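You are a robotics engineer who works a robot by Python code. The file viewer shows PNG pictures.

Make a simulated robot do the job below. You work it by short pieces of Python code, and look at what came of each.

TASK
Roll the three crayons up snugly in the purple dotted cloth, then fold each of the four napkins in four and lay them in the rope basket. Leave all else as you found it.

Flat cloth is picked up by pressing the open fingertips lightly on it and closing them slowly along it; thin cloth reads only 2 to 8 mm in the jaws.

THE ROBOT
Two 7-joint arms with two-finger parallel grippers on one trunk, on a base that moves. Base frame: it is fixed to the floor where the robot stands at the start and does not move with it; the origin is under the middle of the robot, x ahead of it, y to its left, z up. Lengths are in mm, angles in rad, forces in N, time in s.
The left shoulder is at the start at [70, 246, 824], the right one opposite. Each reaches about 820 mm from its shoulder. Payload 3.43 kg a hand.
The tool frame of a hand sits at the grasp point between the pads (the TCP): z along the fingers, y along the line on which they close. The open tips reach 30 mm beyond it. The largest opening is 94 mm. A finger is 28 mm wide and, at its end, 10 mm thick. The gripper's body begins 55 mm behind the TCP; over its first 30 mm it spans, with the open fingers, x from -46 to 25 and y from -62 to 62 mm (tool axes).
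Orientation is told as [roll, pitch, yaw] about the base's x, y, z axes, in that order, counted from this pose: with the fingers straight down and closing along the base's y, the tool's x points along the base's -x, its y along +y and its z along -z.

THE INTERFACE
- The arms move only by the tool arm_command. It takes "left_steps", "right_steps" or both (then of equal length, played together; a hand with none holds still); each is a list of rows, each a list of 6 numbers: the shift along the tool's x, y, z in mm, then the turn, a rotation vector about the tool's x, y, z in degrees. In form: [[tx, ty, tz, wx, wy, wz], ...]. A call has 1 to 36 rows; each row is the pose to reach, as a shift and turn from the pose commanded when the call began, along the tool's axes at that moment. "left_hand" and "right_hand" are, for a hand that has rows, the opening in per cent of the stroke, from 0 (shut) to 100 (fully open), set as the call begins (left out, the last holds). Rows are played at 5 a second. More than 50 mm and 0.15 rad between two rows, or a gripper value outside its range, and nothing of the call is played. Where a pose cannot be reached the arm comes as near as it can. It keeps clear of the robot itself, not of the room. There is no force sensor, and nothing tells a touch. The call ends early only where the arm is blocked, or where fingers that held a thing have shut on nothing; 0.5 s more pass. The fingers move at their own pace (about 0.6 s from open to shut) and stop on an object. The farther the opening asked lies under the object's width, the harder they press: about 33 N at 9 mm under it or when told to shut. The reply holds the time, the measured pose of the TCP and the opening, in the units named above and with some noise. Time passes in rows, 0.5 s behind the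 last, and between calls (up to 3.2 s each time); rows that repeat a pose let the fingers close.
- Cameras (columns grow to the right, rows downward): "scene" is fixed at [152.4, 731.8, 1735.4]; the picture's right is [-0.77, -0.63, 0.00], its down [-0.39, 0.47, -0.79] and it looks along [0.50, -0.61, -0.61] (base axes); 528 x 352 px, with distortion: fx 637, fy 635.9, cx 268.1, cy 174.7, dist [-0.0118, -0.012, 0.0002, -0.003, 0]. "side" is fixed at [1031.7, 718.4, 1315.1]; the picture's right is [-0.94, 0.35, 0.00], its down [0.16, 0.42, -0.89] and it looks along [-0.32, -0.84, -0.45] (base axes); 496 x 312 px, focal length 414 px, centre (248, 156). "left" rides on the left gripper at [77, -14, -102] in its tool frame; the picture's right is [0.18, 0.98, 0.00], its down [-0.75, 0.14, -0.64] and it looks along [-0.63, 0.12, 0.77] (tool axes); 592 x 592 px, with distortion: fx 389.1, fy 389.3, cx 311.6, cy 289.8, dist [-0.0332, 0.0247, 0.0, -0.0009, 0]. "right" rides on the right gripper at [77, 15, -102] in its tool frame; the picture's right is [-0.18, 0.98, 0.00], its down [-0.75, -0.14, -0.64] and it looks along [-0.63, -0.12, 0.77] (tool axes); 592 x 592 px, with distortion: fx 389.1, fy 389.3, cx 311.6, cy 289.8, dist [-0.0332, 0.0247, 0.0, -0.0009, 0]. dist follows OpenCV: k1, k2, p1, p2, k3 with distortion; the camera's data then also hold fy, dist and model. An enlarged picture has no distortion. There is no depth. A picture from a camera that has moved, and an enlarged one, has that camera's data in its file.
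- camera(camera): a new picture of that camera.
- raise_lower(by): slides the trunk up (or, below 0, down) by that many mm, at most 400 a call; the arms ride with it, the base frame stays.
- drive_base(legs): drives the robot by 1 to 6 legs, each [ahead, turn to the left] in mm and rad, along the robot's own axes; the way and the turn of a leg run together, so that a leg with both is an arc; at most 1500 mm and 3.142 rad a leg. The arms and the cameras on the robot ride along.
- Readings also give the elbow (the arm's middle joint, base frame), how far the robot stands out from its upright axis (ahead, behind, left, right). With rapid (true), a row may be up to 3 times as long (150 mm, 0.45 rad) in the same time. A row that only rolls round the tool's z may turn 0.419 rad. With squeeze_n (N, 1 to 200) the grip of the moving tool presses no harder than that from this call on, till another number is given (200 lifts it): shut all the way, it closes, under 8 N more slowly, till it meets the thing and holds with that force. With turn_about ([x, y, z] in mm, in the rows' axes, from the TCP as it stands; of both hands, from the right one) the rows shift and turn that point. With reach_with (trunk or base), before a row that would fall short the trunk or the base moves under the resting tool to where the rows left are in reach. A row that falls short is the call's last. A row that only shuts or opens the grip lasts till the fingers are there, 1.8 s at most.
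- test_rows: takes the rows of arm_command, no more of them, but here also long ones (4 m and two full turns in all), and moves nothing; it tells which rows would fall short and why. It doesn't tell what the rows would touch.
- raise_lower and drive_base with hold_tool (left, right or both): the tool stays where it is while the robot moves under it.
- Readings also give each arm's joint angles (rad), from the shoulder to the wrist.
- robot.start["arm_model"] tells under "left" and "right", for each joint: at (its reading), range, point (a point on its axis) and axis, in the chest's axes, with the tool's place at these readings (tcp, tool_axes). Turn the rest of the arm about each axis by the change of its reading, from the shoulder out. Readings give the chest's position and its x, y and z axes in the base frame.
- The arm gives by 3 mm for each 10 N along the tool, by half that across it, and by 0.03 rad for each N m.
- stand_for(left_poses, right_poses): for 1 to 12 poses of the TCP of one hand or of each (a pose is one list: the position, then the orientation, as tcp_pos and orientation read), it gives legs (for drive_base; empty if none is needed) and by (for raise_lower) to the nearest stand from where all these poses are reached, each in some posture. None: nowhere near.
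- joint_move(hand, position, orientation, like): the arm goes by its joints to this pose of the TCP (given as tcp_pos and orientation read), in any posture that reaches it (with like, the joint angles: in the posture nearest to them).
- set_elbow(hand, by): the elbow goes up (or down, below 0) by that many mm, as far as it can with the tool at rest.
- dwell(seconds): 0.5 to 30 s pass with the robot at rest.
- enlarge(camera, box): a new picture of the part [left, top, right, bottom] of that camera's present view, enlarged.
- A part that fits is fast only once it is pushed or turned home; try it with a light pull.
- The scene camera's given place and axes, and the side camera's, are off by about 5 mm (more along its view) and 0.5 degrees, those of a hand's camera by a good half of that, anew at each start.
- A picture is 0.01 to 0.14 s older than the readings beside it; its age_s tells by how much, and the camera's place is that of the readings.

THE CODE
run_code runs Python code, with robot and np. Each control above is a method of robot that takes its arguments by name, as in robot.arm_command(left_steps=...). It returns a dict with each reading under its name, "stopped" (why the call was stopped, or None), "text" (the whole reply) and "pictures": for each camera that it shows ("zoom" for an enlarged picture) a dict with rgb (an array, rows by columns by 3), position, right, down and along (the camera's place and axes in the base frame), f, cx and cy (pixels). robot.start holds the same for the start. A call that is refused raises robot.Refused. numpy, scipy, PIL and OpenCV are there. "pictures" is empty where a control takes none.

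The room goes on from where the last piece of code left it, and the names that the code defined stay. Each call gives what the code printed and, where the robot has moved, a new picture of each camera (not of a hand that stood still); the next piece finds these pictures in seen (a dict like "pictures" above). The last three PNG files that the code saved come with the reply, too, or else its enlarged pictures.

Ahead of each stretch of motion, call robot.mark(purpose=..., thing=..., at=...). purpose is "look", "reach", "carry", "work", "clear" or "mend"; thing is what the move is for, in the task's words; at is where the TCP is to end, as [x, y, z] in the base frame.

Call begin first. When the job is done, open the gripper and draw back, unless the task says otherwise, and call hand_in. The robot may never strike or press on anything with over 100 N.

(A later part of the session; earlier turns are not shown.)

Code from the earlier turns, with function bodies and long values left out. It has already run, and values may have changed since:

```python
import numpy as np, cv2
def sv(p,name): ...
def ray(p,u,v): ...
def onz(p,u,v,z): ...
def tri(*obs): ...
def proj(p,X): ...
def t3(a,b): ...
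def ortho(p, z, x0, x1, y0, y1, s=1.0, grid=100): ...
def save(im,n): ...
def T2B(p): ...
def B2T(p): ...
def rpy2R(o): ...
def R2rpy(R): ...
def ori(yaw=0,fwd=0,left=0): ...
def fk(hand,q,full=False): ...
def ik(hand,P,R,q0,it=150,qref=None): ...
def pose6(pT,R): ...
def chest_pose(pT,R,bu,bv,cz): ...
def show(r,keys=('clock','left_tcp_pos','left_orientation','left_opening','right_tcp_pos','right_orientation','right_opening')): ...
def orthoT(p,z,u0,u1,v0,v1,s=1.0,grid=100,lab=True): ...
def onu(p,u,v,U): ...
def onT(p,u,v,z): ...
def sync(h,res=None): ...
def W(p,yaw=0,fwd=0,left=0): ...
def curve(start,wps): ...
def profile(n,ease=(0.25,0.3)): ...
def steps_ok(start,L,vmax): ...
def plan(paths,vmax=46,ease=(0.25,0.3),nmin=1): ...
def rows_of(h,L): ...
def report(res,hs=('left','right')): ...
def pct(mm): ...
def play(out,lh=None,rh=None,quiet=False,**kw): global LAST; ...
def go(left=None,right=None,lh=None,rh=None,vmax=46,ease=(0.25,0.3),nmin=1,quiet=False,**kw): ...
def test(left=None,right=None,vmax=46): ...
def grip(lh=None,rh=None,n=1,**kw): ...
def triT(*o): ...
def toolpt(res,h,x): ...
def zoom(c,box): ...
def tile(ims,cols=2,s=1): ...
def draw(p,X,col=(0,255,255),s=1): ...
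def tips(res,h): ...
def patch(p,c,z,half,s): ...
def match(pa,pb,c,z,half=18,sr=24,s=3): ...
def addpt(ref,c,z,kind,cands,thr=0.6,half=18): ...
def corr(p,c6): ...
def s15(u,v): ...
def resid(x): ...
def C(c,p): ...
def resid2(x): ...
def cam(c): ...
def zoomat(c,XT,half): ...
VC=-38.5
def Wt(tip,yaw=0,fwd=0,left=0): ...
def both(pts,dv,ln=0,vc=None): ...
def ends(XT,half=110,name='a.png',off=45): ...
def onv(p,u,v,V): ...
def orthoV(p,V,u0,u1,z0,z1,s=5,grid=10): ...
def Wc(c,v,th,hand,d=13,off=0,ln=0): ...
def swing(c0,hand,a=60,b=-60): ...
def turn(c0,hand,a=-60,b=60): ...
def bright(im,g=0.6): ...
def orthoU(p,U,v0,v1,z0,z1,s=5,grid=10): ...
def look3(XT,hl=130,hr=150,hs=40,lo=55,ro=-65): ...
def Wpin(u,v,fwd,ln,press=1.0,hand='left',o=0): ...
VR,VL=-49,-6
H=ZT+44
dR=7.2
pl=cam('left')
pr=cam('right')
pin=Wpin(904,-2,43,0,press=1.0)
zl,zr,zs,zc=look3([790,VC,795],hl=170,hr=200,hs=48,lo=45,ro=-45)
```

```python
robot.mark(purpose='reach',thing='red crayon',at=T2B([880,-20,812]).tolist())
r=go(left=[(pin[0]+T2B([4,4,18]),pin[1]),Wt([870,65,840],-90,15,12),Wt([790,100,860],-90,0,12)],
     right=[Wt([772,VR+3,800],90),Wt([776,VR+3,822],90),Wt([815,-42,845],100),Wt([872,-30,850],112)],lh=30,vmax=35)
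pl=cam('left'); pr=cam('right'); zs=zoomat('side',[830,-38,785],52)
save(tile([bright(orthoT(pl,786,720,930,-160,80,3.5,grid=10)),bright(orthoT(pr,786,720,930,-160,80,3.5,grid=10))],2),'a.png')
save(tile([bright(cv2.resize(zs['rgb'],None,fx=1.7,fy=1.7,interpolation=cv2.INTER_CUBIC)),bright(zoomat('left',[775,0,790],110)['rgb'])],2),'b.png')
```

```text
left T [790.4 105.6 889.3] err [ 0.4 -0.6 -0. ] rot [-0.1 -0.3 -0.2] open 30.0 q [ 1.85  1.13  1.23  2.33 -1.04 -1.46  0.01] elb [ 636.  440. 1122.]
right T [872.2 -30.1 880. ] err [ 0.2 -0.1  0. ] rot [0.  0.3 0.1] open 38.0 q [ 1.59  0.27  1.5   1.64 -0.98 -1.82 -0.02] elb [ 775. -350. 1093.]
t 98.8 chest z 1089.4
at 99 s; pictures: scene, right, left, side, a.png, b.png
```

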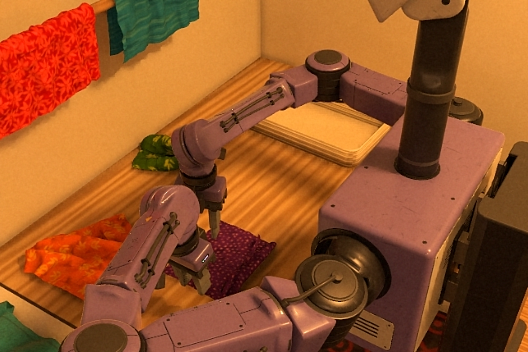

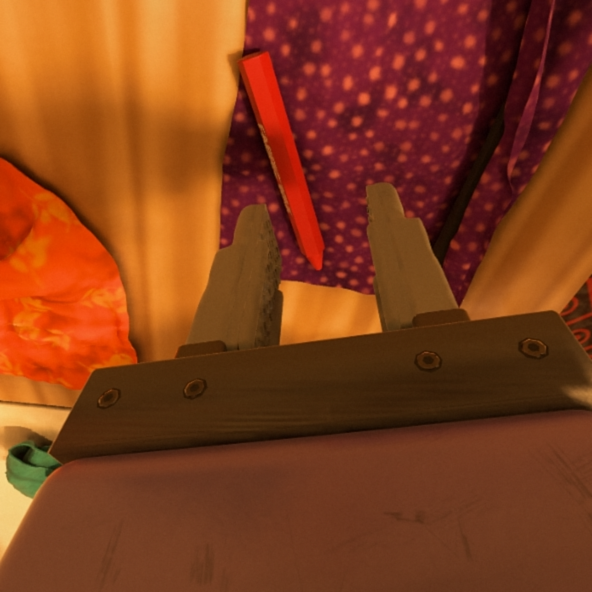

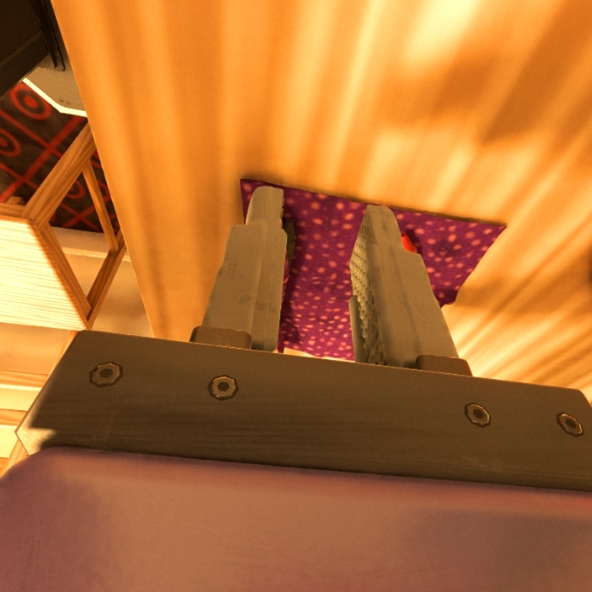

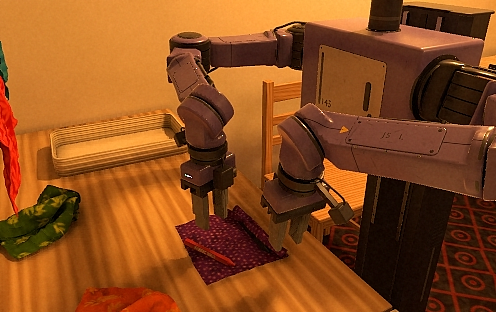

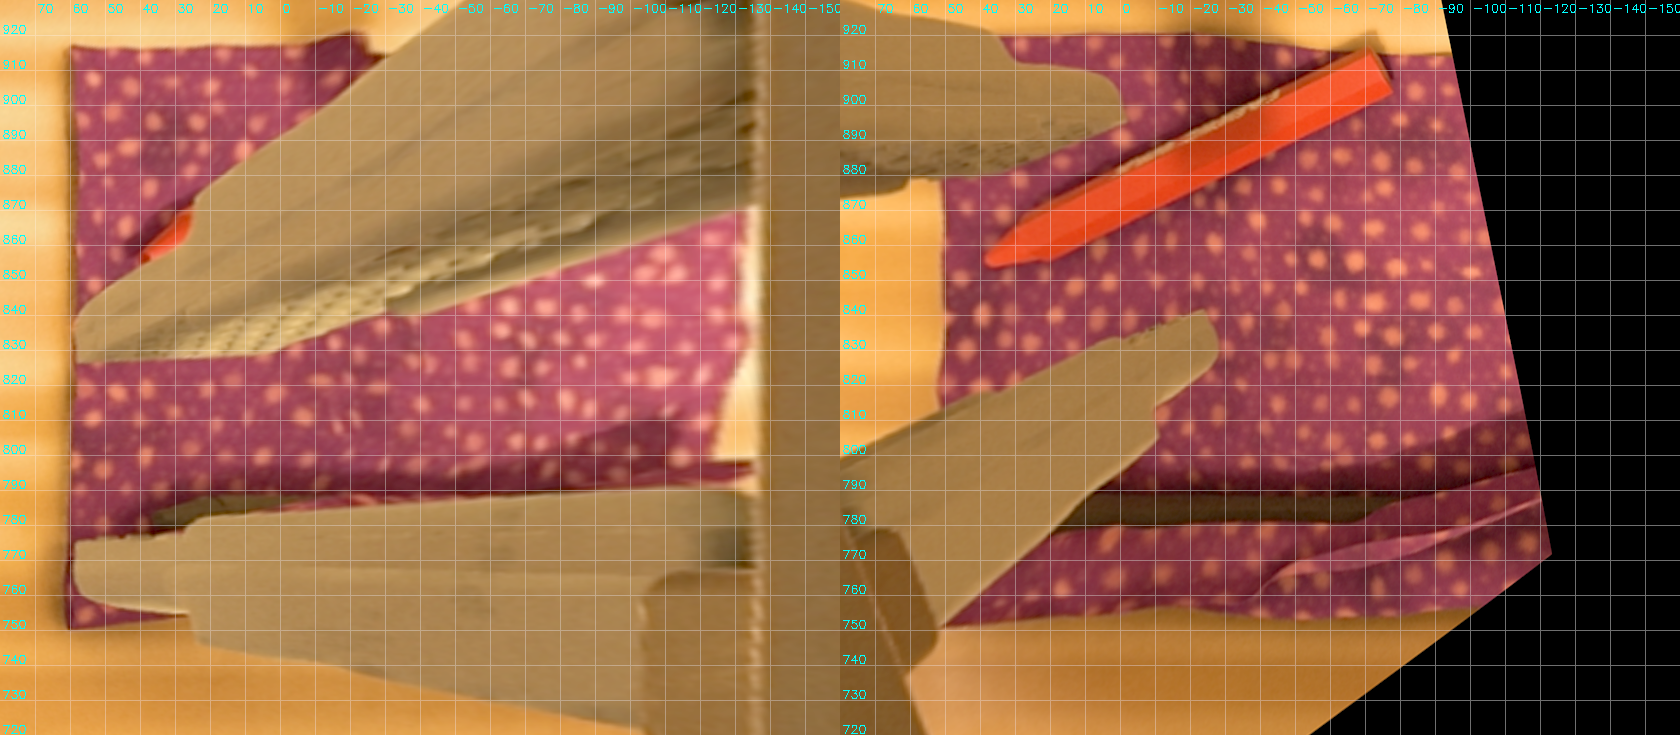

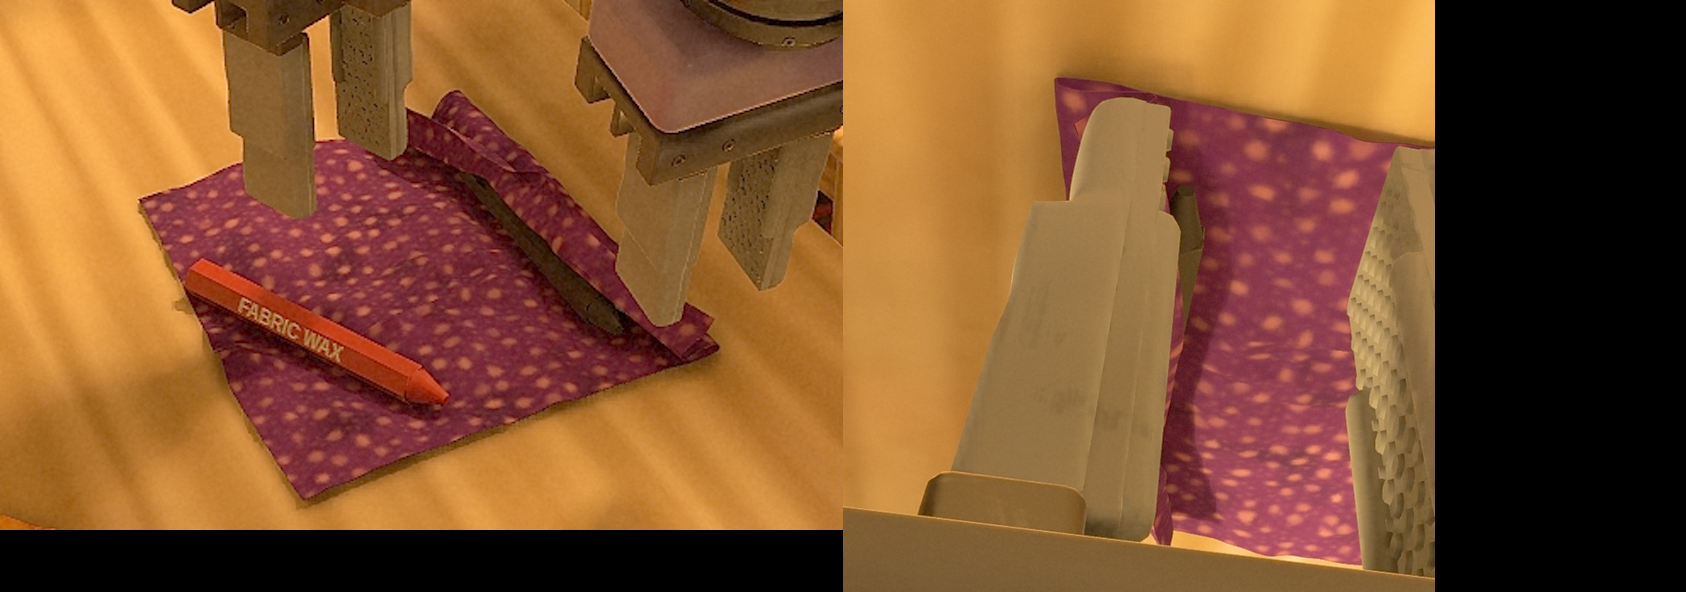

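```python
zr=zoomat('right',[883,-18,788],120); 
def pickxy(p,uv,z): return onT(p,uv[0],uv[1],z)
r=go(right=[Wt([881,-22,815],115.5),Wt([884,-19.5,783.8],116)],vmax=22,ease=(0.25,0.5),quiet=True)
zr=C('right',zoom('right',[200,20,520,340])); save(tile([bright(zr['rgb']),bright(orthoT(zr,788,830,930,-90,50,5,grid=10))],2),'a.png'); report(r,['right'])
```

```text
right T [883.9 -19.9 813.9] err [-0.1 -0.4  0.1] rot [-0.1  0.2  0. ] open 38.0 q [ 1.46  0.21  1.46  1.52 -1.14 -1.73 -0.17] elb [ 775. -334. 1052.]
t 100.2 chest z 1087.5
at 100 s; pictures: scene, right, side, a.png
```

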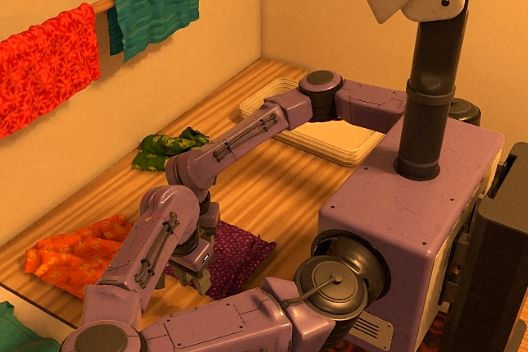

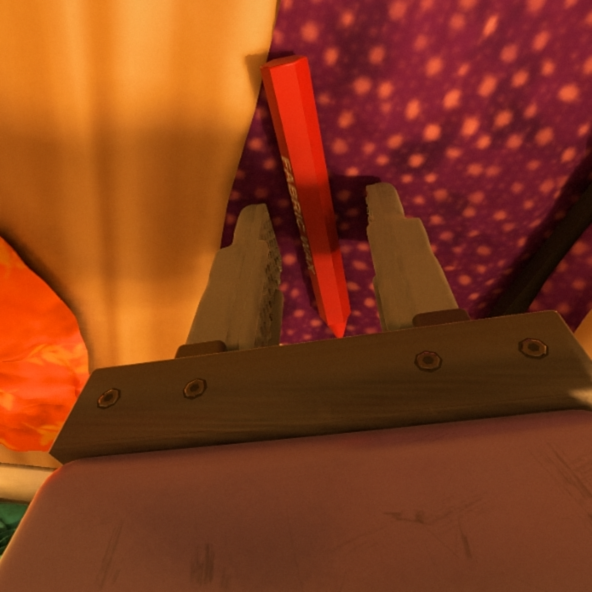

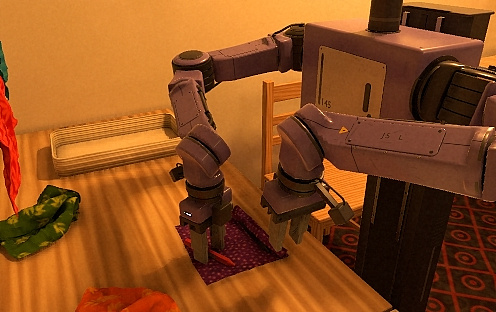

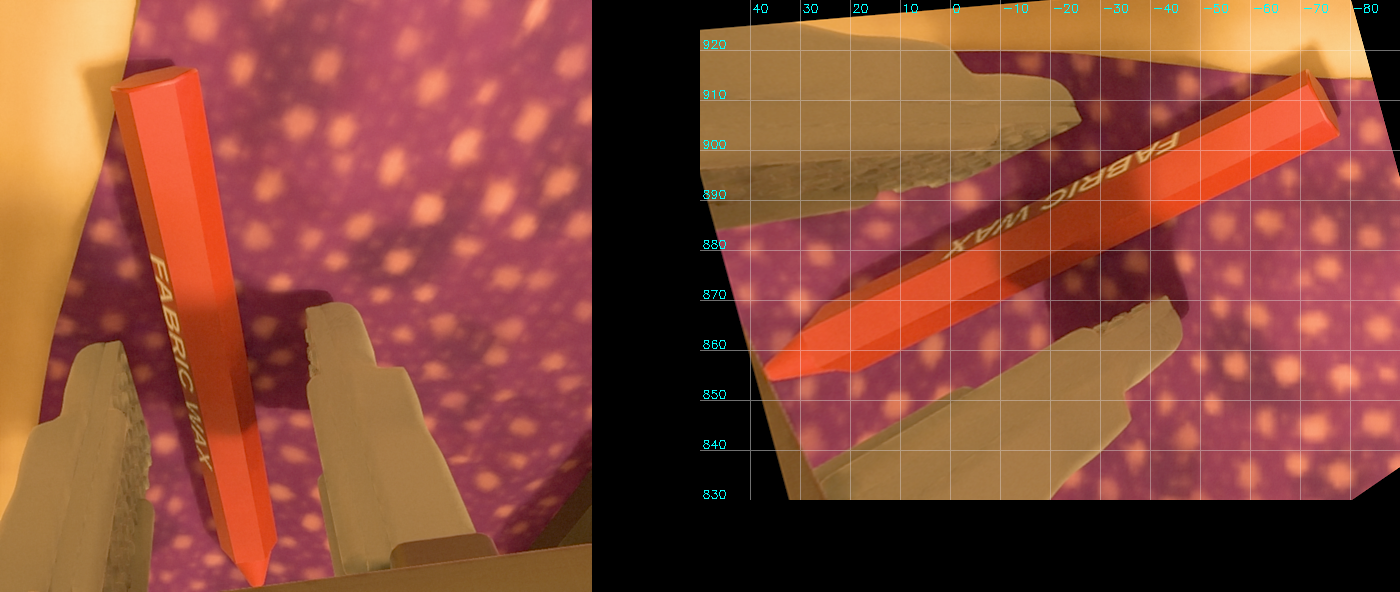

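```python
r=grip(rh=0,squeeze_n=8,quiet=True); print(r['right_opening'])
if r['right_opening']>17: r=grip(rh=0)
if 11<r['right_opening']<17:
    robot.mark(purpose='carry',thing='red crayon',at=T2B([801,-35,828]).tolist())
    r=go(right=[Wt([878,-21,806],113),Wt([830,-31,814],97),Wt([803,-35,806],90),Wt([800.5,-35,797.5],90)],left=[Wt([785,80,830],-90,0,20)],lh=70,vmax=25,ease=(0.25,0.4))
    zl,zr,zs,zc=look3([780,VC,795],hl=110,hr=200,hs=42,lo=55,ro=-45)
```

```text
14.1
left T [785.5  90.1 858.5] err [ 0.5 -0.2  0.3] rot [ 0.4 -0.1 -0.1] open 69.9 q [ 1.74  1.16  1.22  2.33 -1.16 -1.25 -0.1 ] elb [ 631.  445. 1103.]
right T [800.3 -35.5 827.4] err [-0.2 -0.5 -0.1] rot [-0.1 -0.2 -0. ] open 14.1 q [ 1.57  0.31  1.37  1.89 -1.14 -1.65  0.5 ] elb [ 772. -364. 1084.]
t 104.5 chest z 1089.3
at 105 s; pictures: scene, right, left, side, a.png
```

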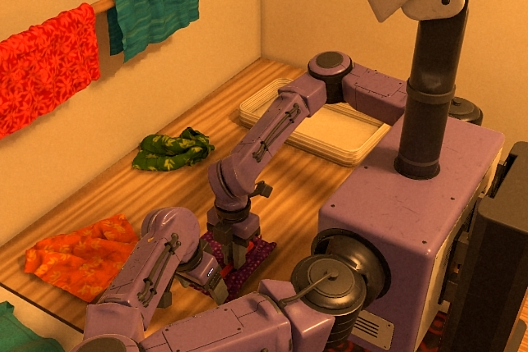

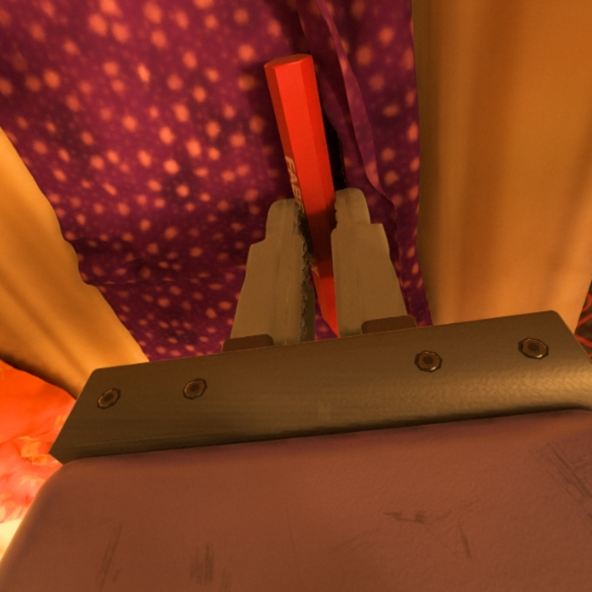

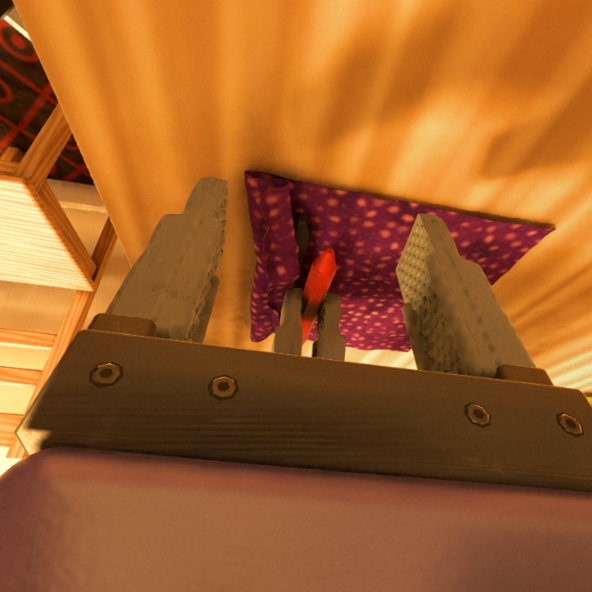

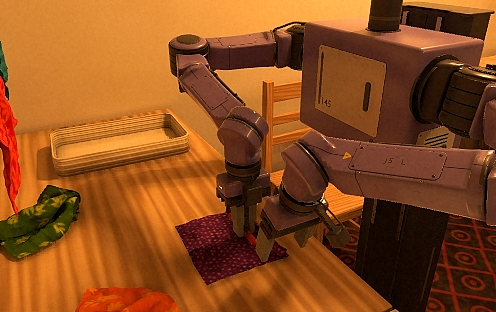

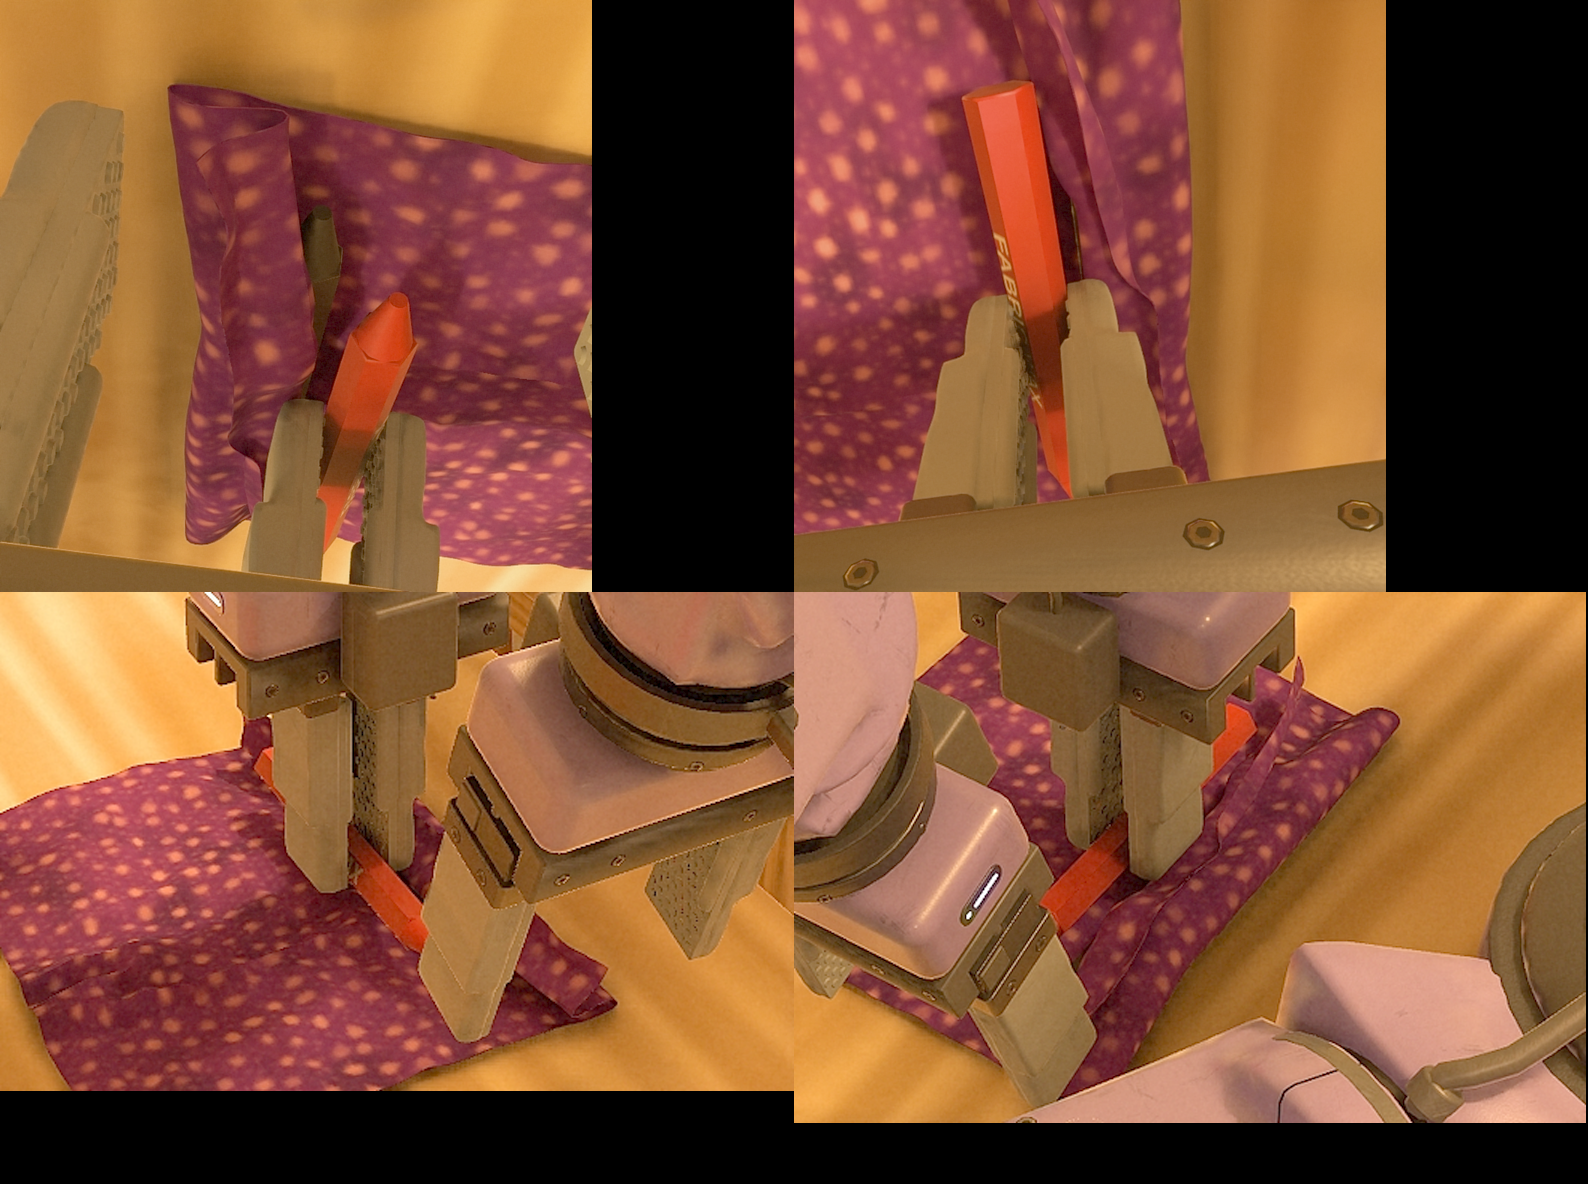

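```python
robot.mark(purpose='clear',thing='red crayon',at=T2B([800,-40,850]).tolist())
r=grip(rh=24,quiet=True,squeeze_n=200)
robot.mark(purpose='reach',thing='purple dotted cloth',at=T2B([792,-121,825]).tolist())
r=go(right=[Wt([801,-37,818],90),Wt([797,-90,828],90),Wt([793,-120,820],90)],left=[Wt([768,54,812],-90,0,0)],rh=36,lh=44,vmax=25,ease=(0.25,0.4))
zl=zoomat('left',[775,45,790],85); zr=zoomat('right',[785,-115,795],95); zs=zoomat('side',[780,-38,790],40); zc=zoomat('scene',[780,-38,790],42)
save(tile([bright(zl['rgb']),bright(zr['rgb']),bright(cv2.resize(zs['rgb'],None,fx=1.6,fy=1.6,interpolation=cv2.INTER_CUBIC)),bright(cv2.resize(zc['rgb'],None,fx=1.5,fy=1.5,interpolation=cv2.INTER_CUBIC))],2),'a.png')
save(tile([bright(orthoT(zl,790,735,825,0,80,6,grid=10)),bright(orthoT(zr,797,735,825,-155,-60,6,grid=10)),orthoV(zs,59,735,825,770,830,6),orthoV(zc,-135,735,825,770,830,6)],2),'b.png')
```

```text
left T [768.   53.6 841.7] err [ 0.  -0.4 -0.3] rot [ 0.1 -0.1 -0.2] open 43.7 q [ 1.82  0.75  1.14  2.28 -1.17 -1.5   0.36] elb [ 716.  369. 1135.]
right T [ 792.8 -120.5  849.6] err [-0.2 -0.5 -0.4] rot [ 0.  -0.1  0. ] open 36.1 q [ 1.63  0.62  1.36  2.13 -1.12 -1.67  0.44] elb [ 740. -446. 1099.]
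t 107.3 chest z 1090.3
at 107 s; pictures: scene, right, left, side, a.png, b.png
```

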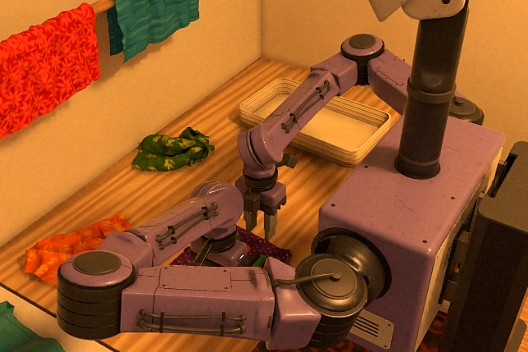

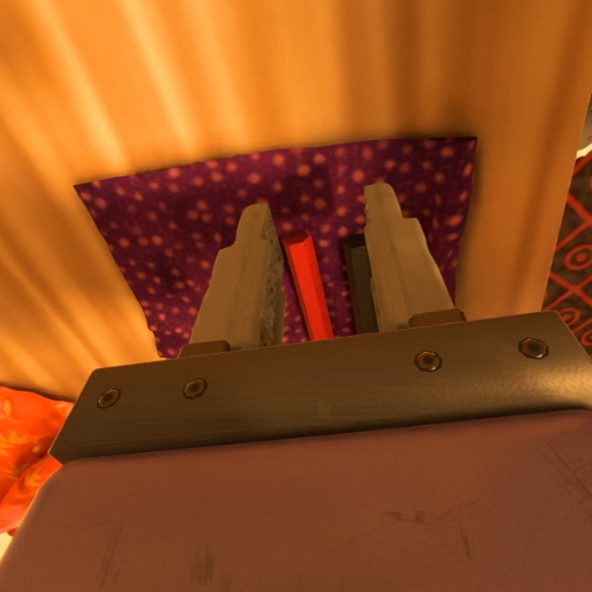

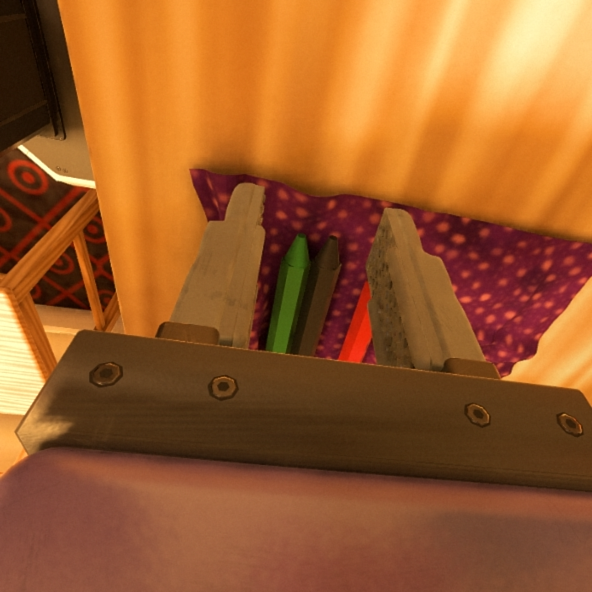

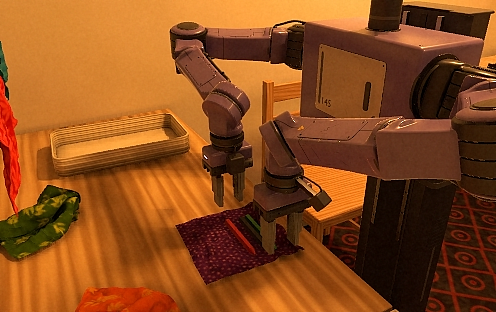

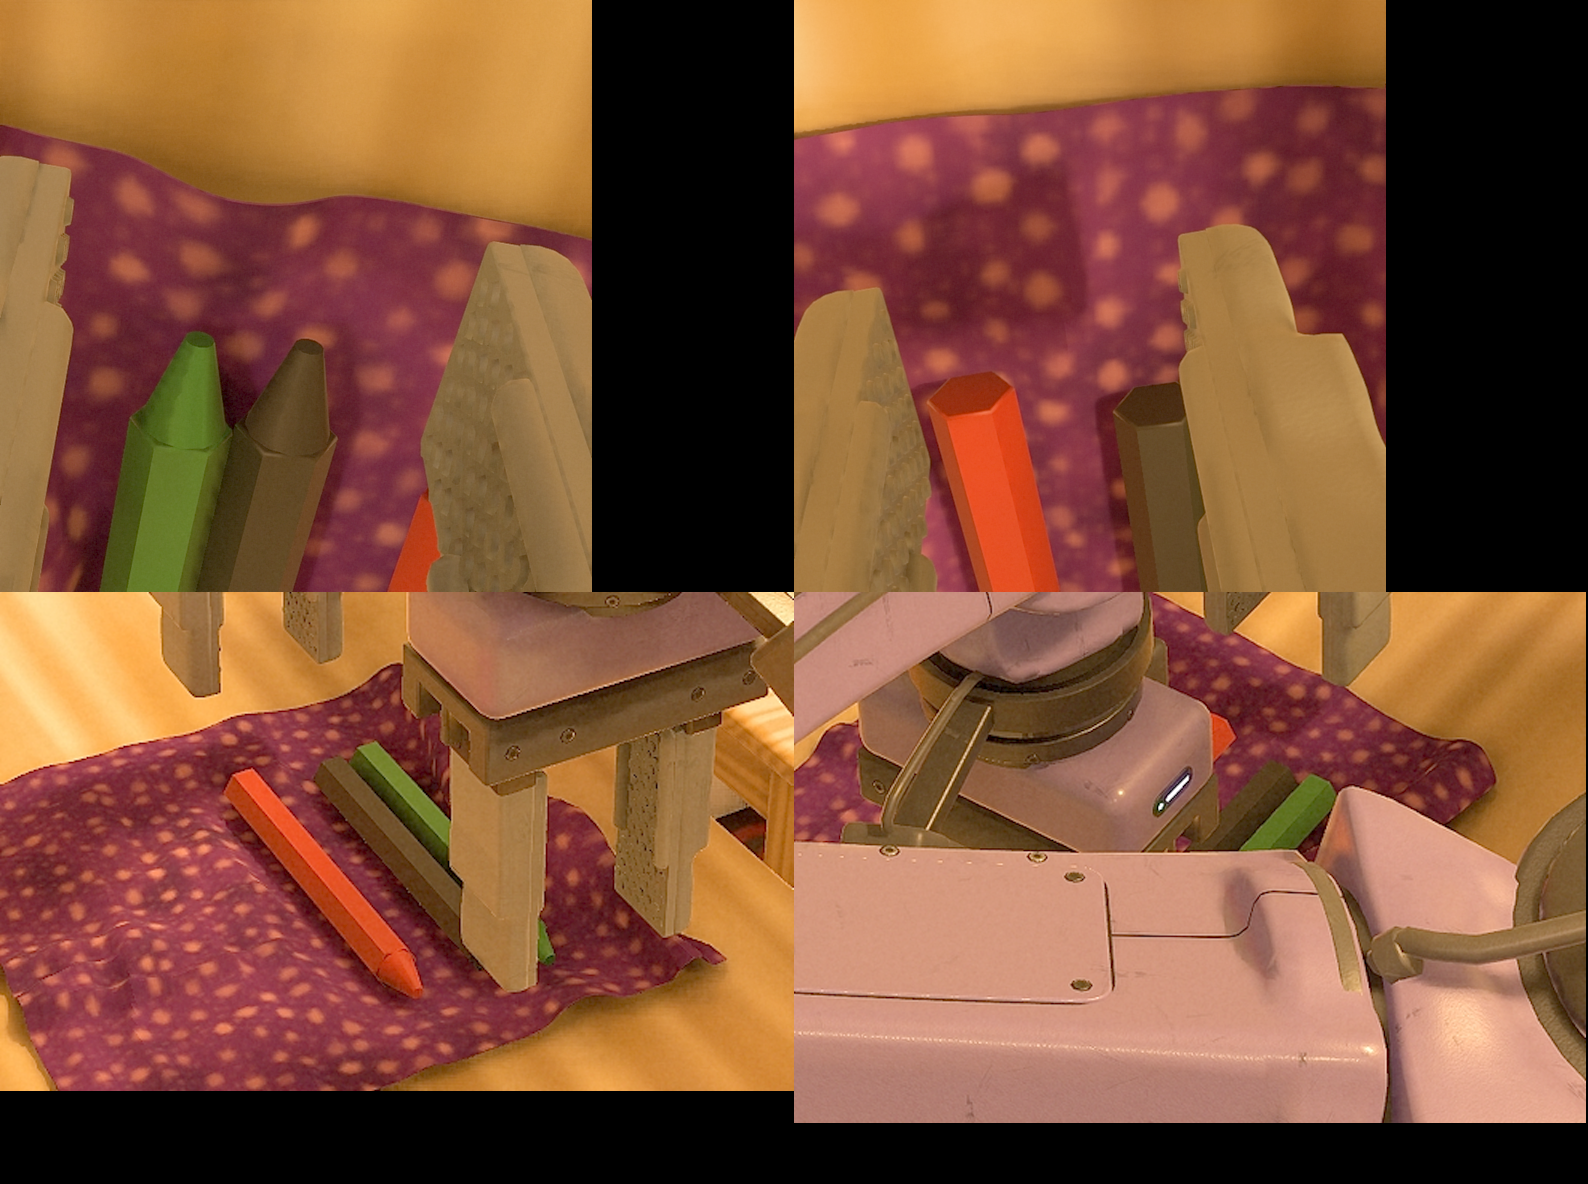

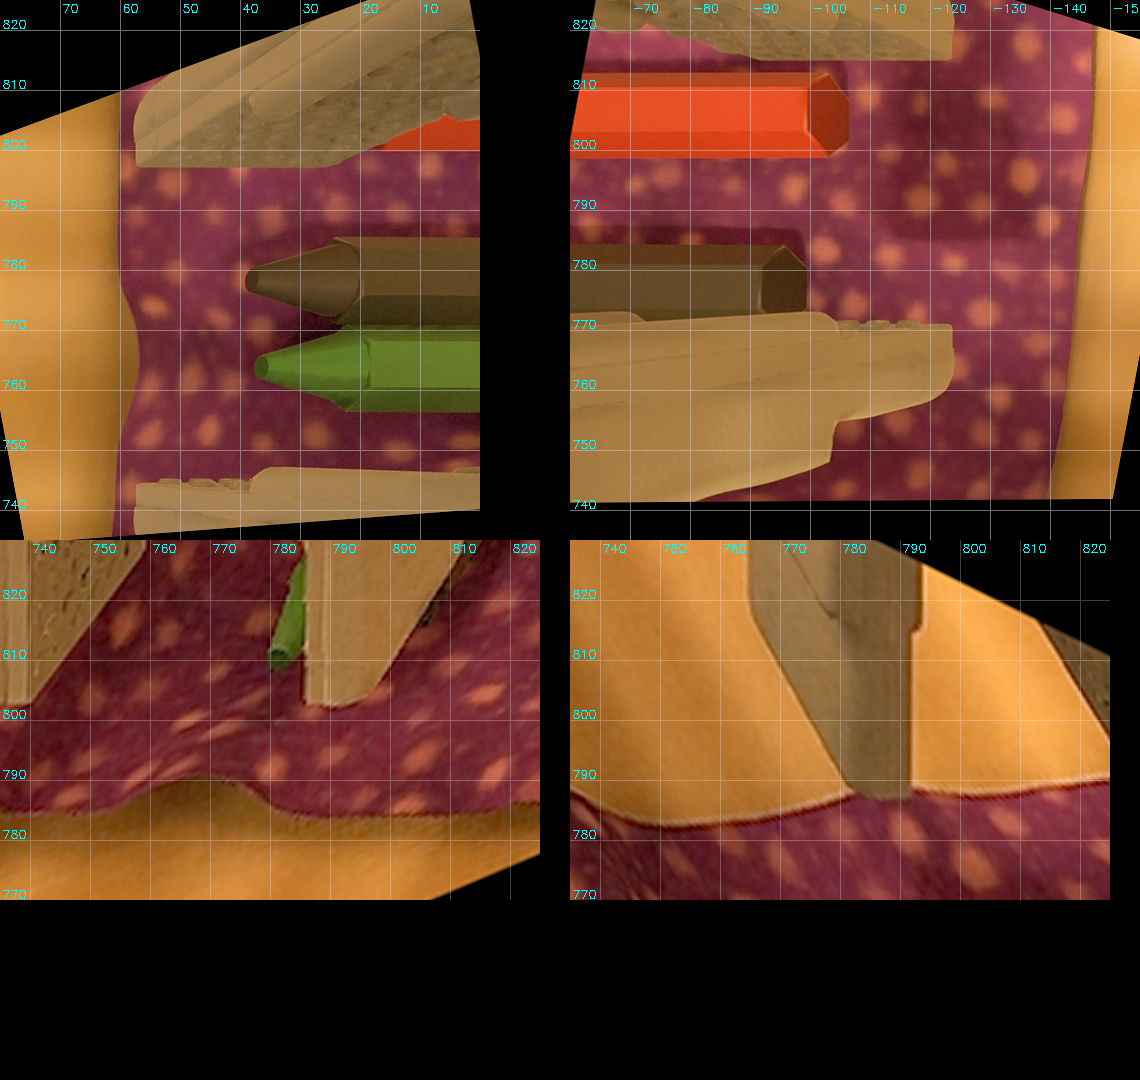

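```python
pl=cam('left'); pr=cam('right'); zs=zoomat('side',[735,-38,788],40); zc=zoomat('scene',[735,-90,788],30); zr=zoomat('right',[725,-100,788],130); zl=zoomat('left',[725,40,788],90)
save(tile([bright(orthoT(zl,784,690,780,-20,80,6,grid=10)),bright(orthoT(zr,784,690,780,-160,-20,6,grid=10)),orthoV(zs,60,690,780,770,830,6),orthoV(zc,-137,690,780,770,830,6)],2),'a.png')
save(tile([bright(zl['rgb']),bright(zr['rgb']),bright(cv2.resize(zs['rgb'],None,fx=1.6,fy=1.6,interpolation=cv2.INTER_CUBIC)),bright(cv2.resize(zc['rgb'],None,fx=1.5,fy=1.5,interpolation=cv2.INTER_CUBIC))],2),'b.png')
```

```text
at 107 s; pictures: a.png, b.png
```

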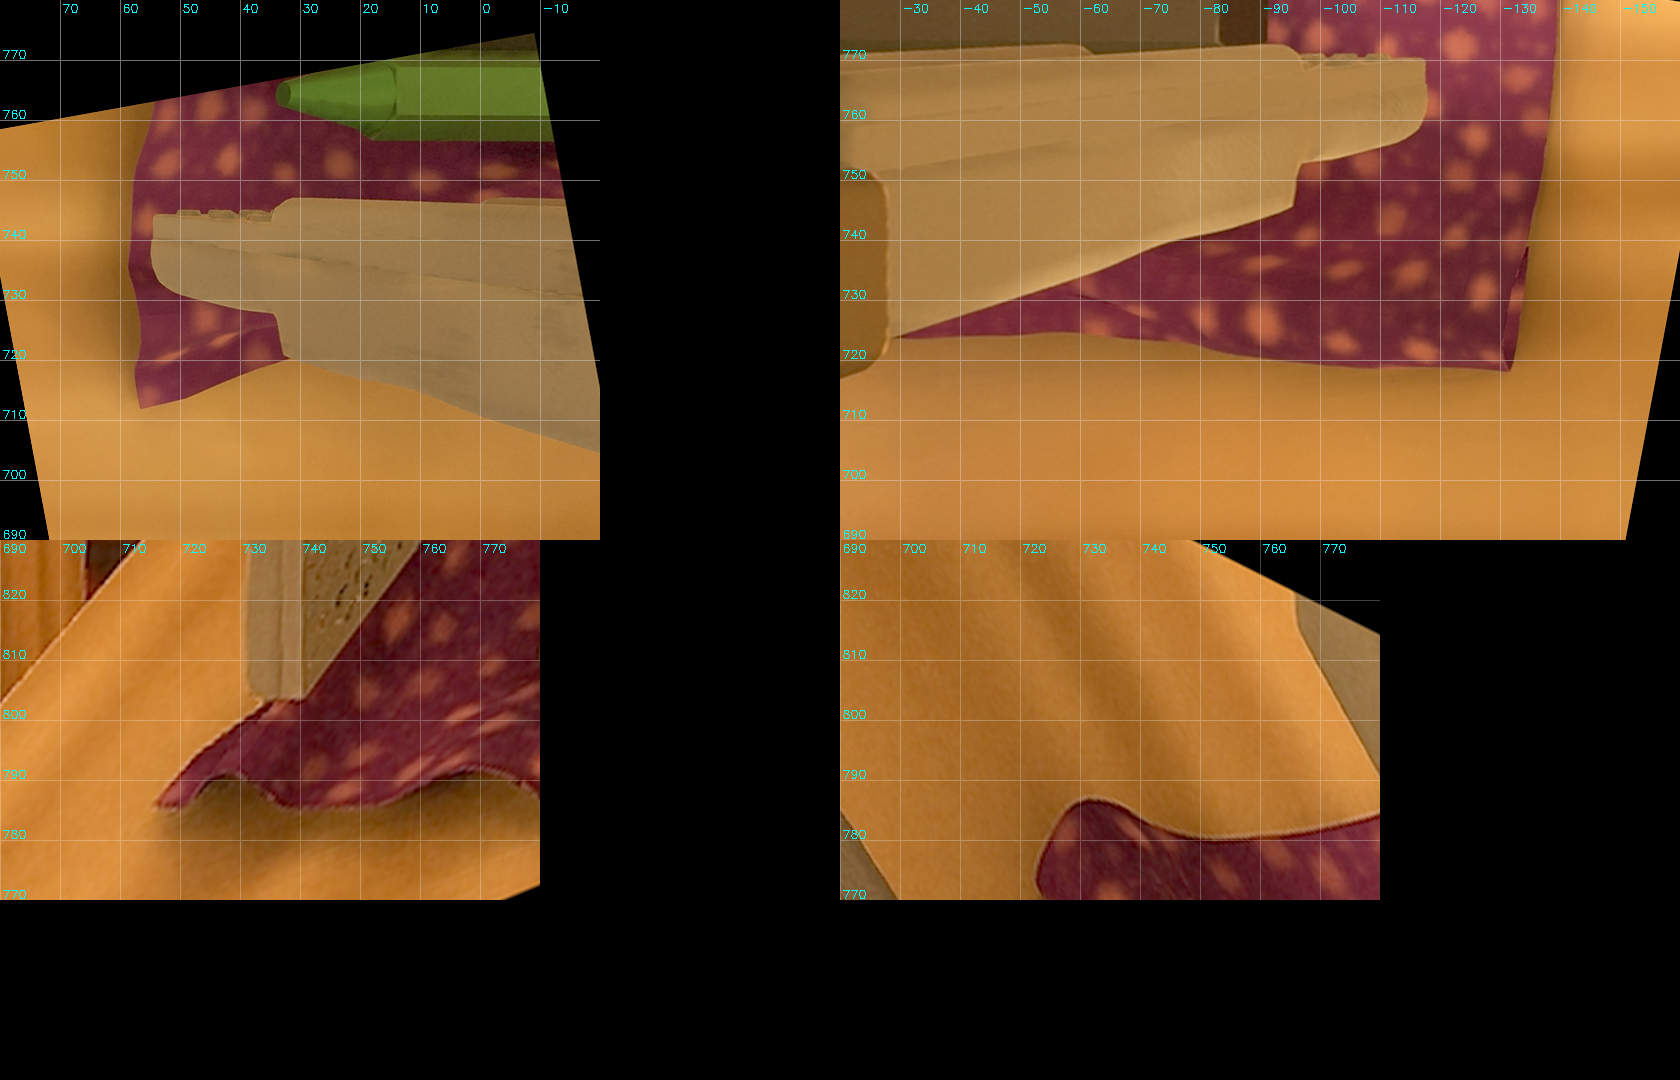

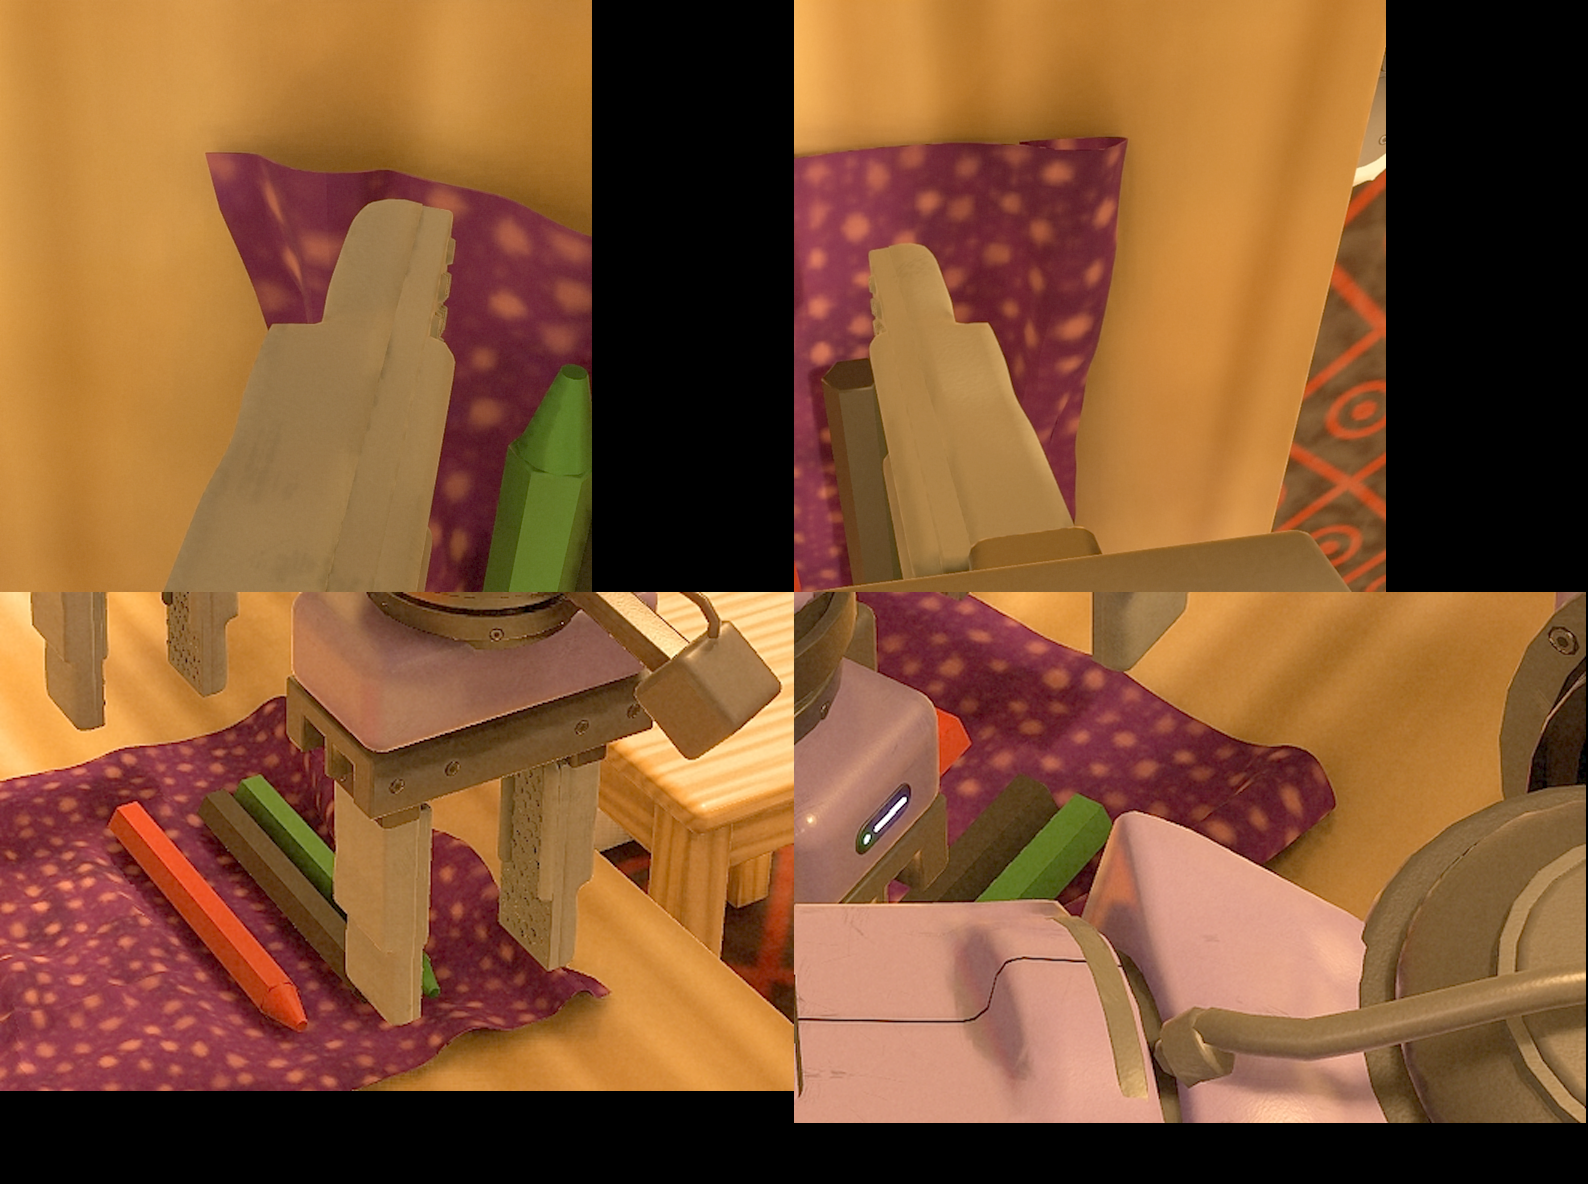

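```python
VC=-39; dv=68
r=go(left=[Wt([740,38,806],-90),Wt([729,VC+dv,795],-90),Wt([728.5,VC+dv,779.6],-90)],right=[Wt([745,-112,812],90),Wt([730,VC-dv,796],90),Wt([729.5,VC-dv,779.6],90)],lh=30,rh=30,vmax=18,ease=(0.25,0.5))
r=grip(lh=0,rh=0,squeeze_n=6)
zl,zr,zs,zc=look3([750,VC,790],hl=160,hr=160,hs=44,lo=70,ro=-70)
pl=cam('left'); pr=cam('right')
save(tile([bright(orthoT(pl,788,700,830,-60,80,4.5,grid=10)),bright(orthoT(pr,788,700,830,-160,-20,4.5,grid=10))],2),'b.png')
```

```text
left T [728.7  28.7 811. ] err [ 0.2 -0.3  1.4] rot [0. 0. 0.] open 29.3 q [ 1.75  0.64  1.11  2.33 -1.3  -1.44  0.53] elb [ 735.  342. 1121.]
right T [ 728.9 -107.4  810.7] err [-0.6 -0.4  1.1] rot [-0.  -0.3 -0. ] open 30.0 q [ 1.56  0.57  1.29  2.26 -1.29 -1.62  0.63] elb [ 747. -433. 1078.]
t 109.2 chest z 1090.0
left T [728.6  28.7 811. ] err [ 0.1 -0.3  1.4] rot [ 0.  -0.2  0.2] open 2.3 q [ 1.75  0.64  1.11  2.33 -1.3  -1.44  0.54] elb [ 736.  342. 1122.]
right T [ 729.3 -107.2  810.8] err [-0.2 -0.2  1.2] rot [-0.1 -0.1 -0.2] open 5.3 q [ 1.56  0.56  1.28  2.26 -1.28 -1.62  0.63] elb [ 747. -433. 1079.]
t 111.2 chest z 1089.9
at 111 s; pictures: scene, right, left, side, a.png, b.png
```

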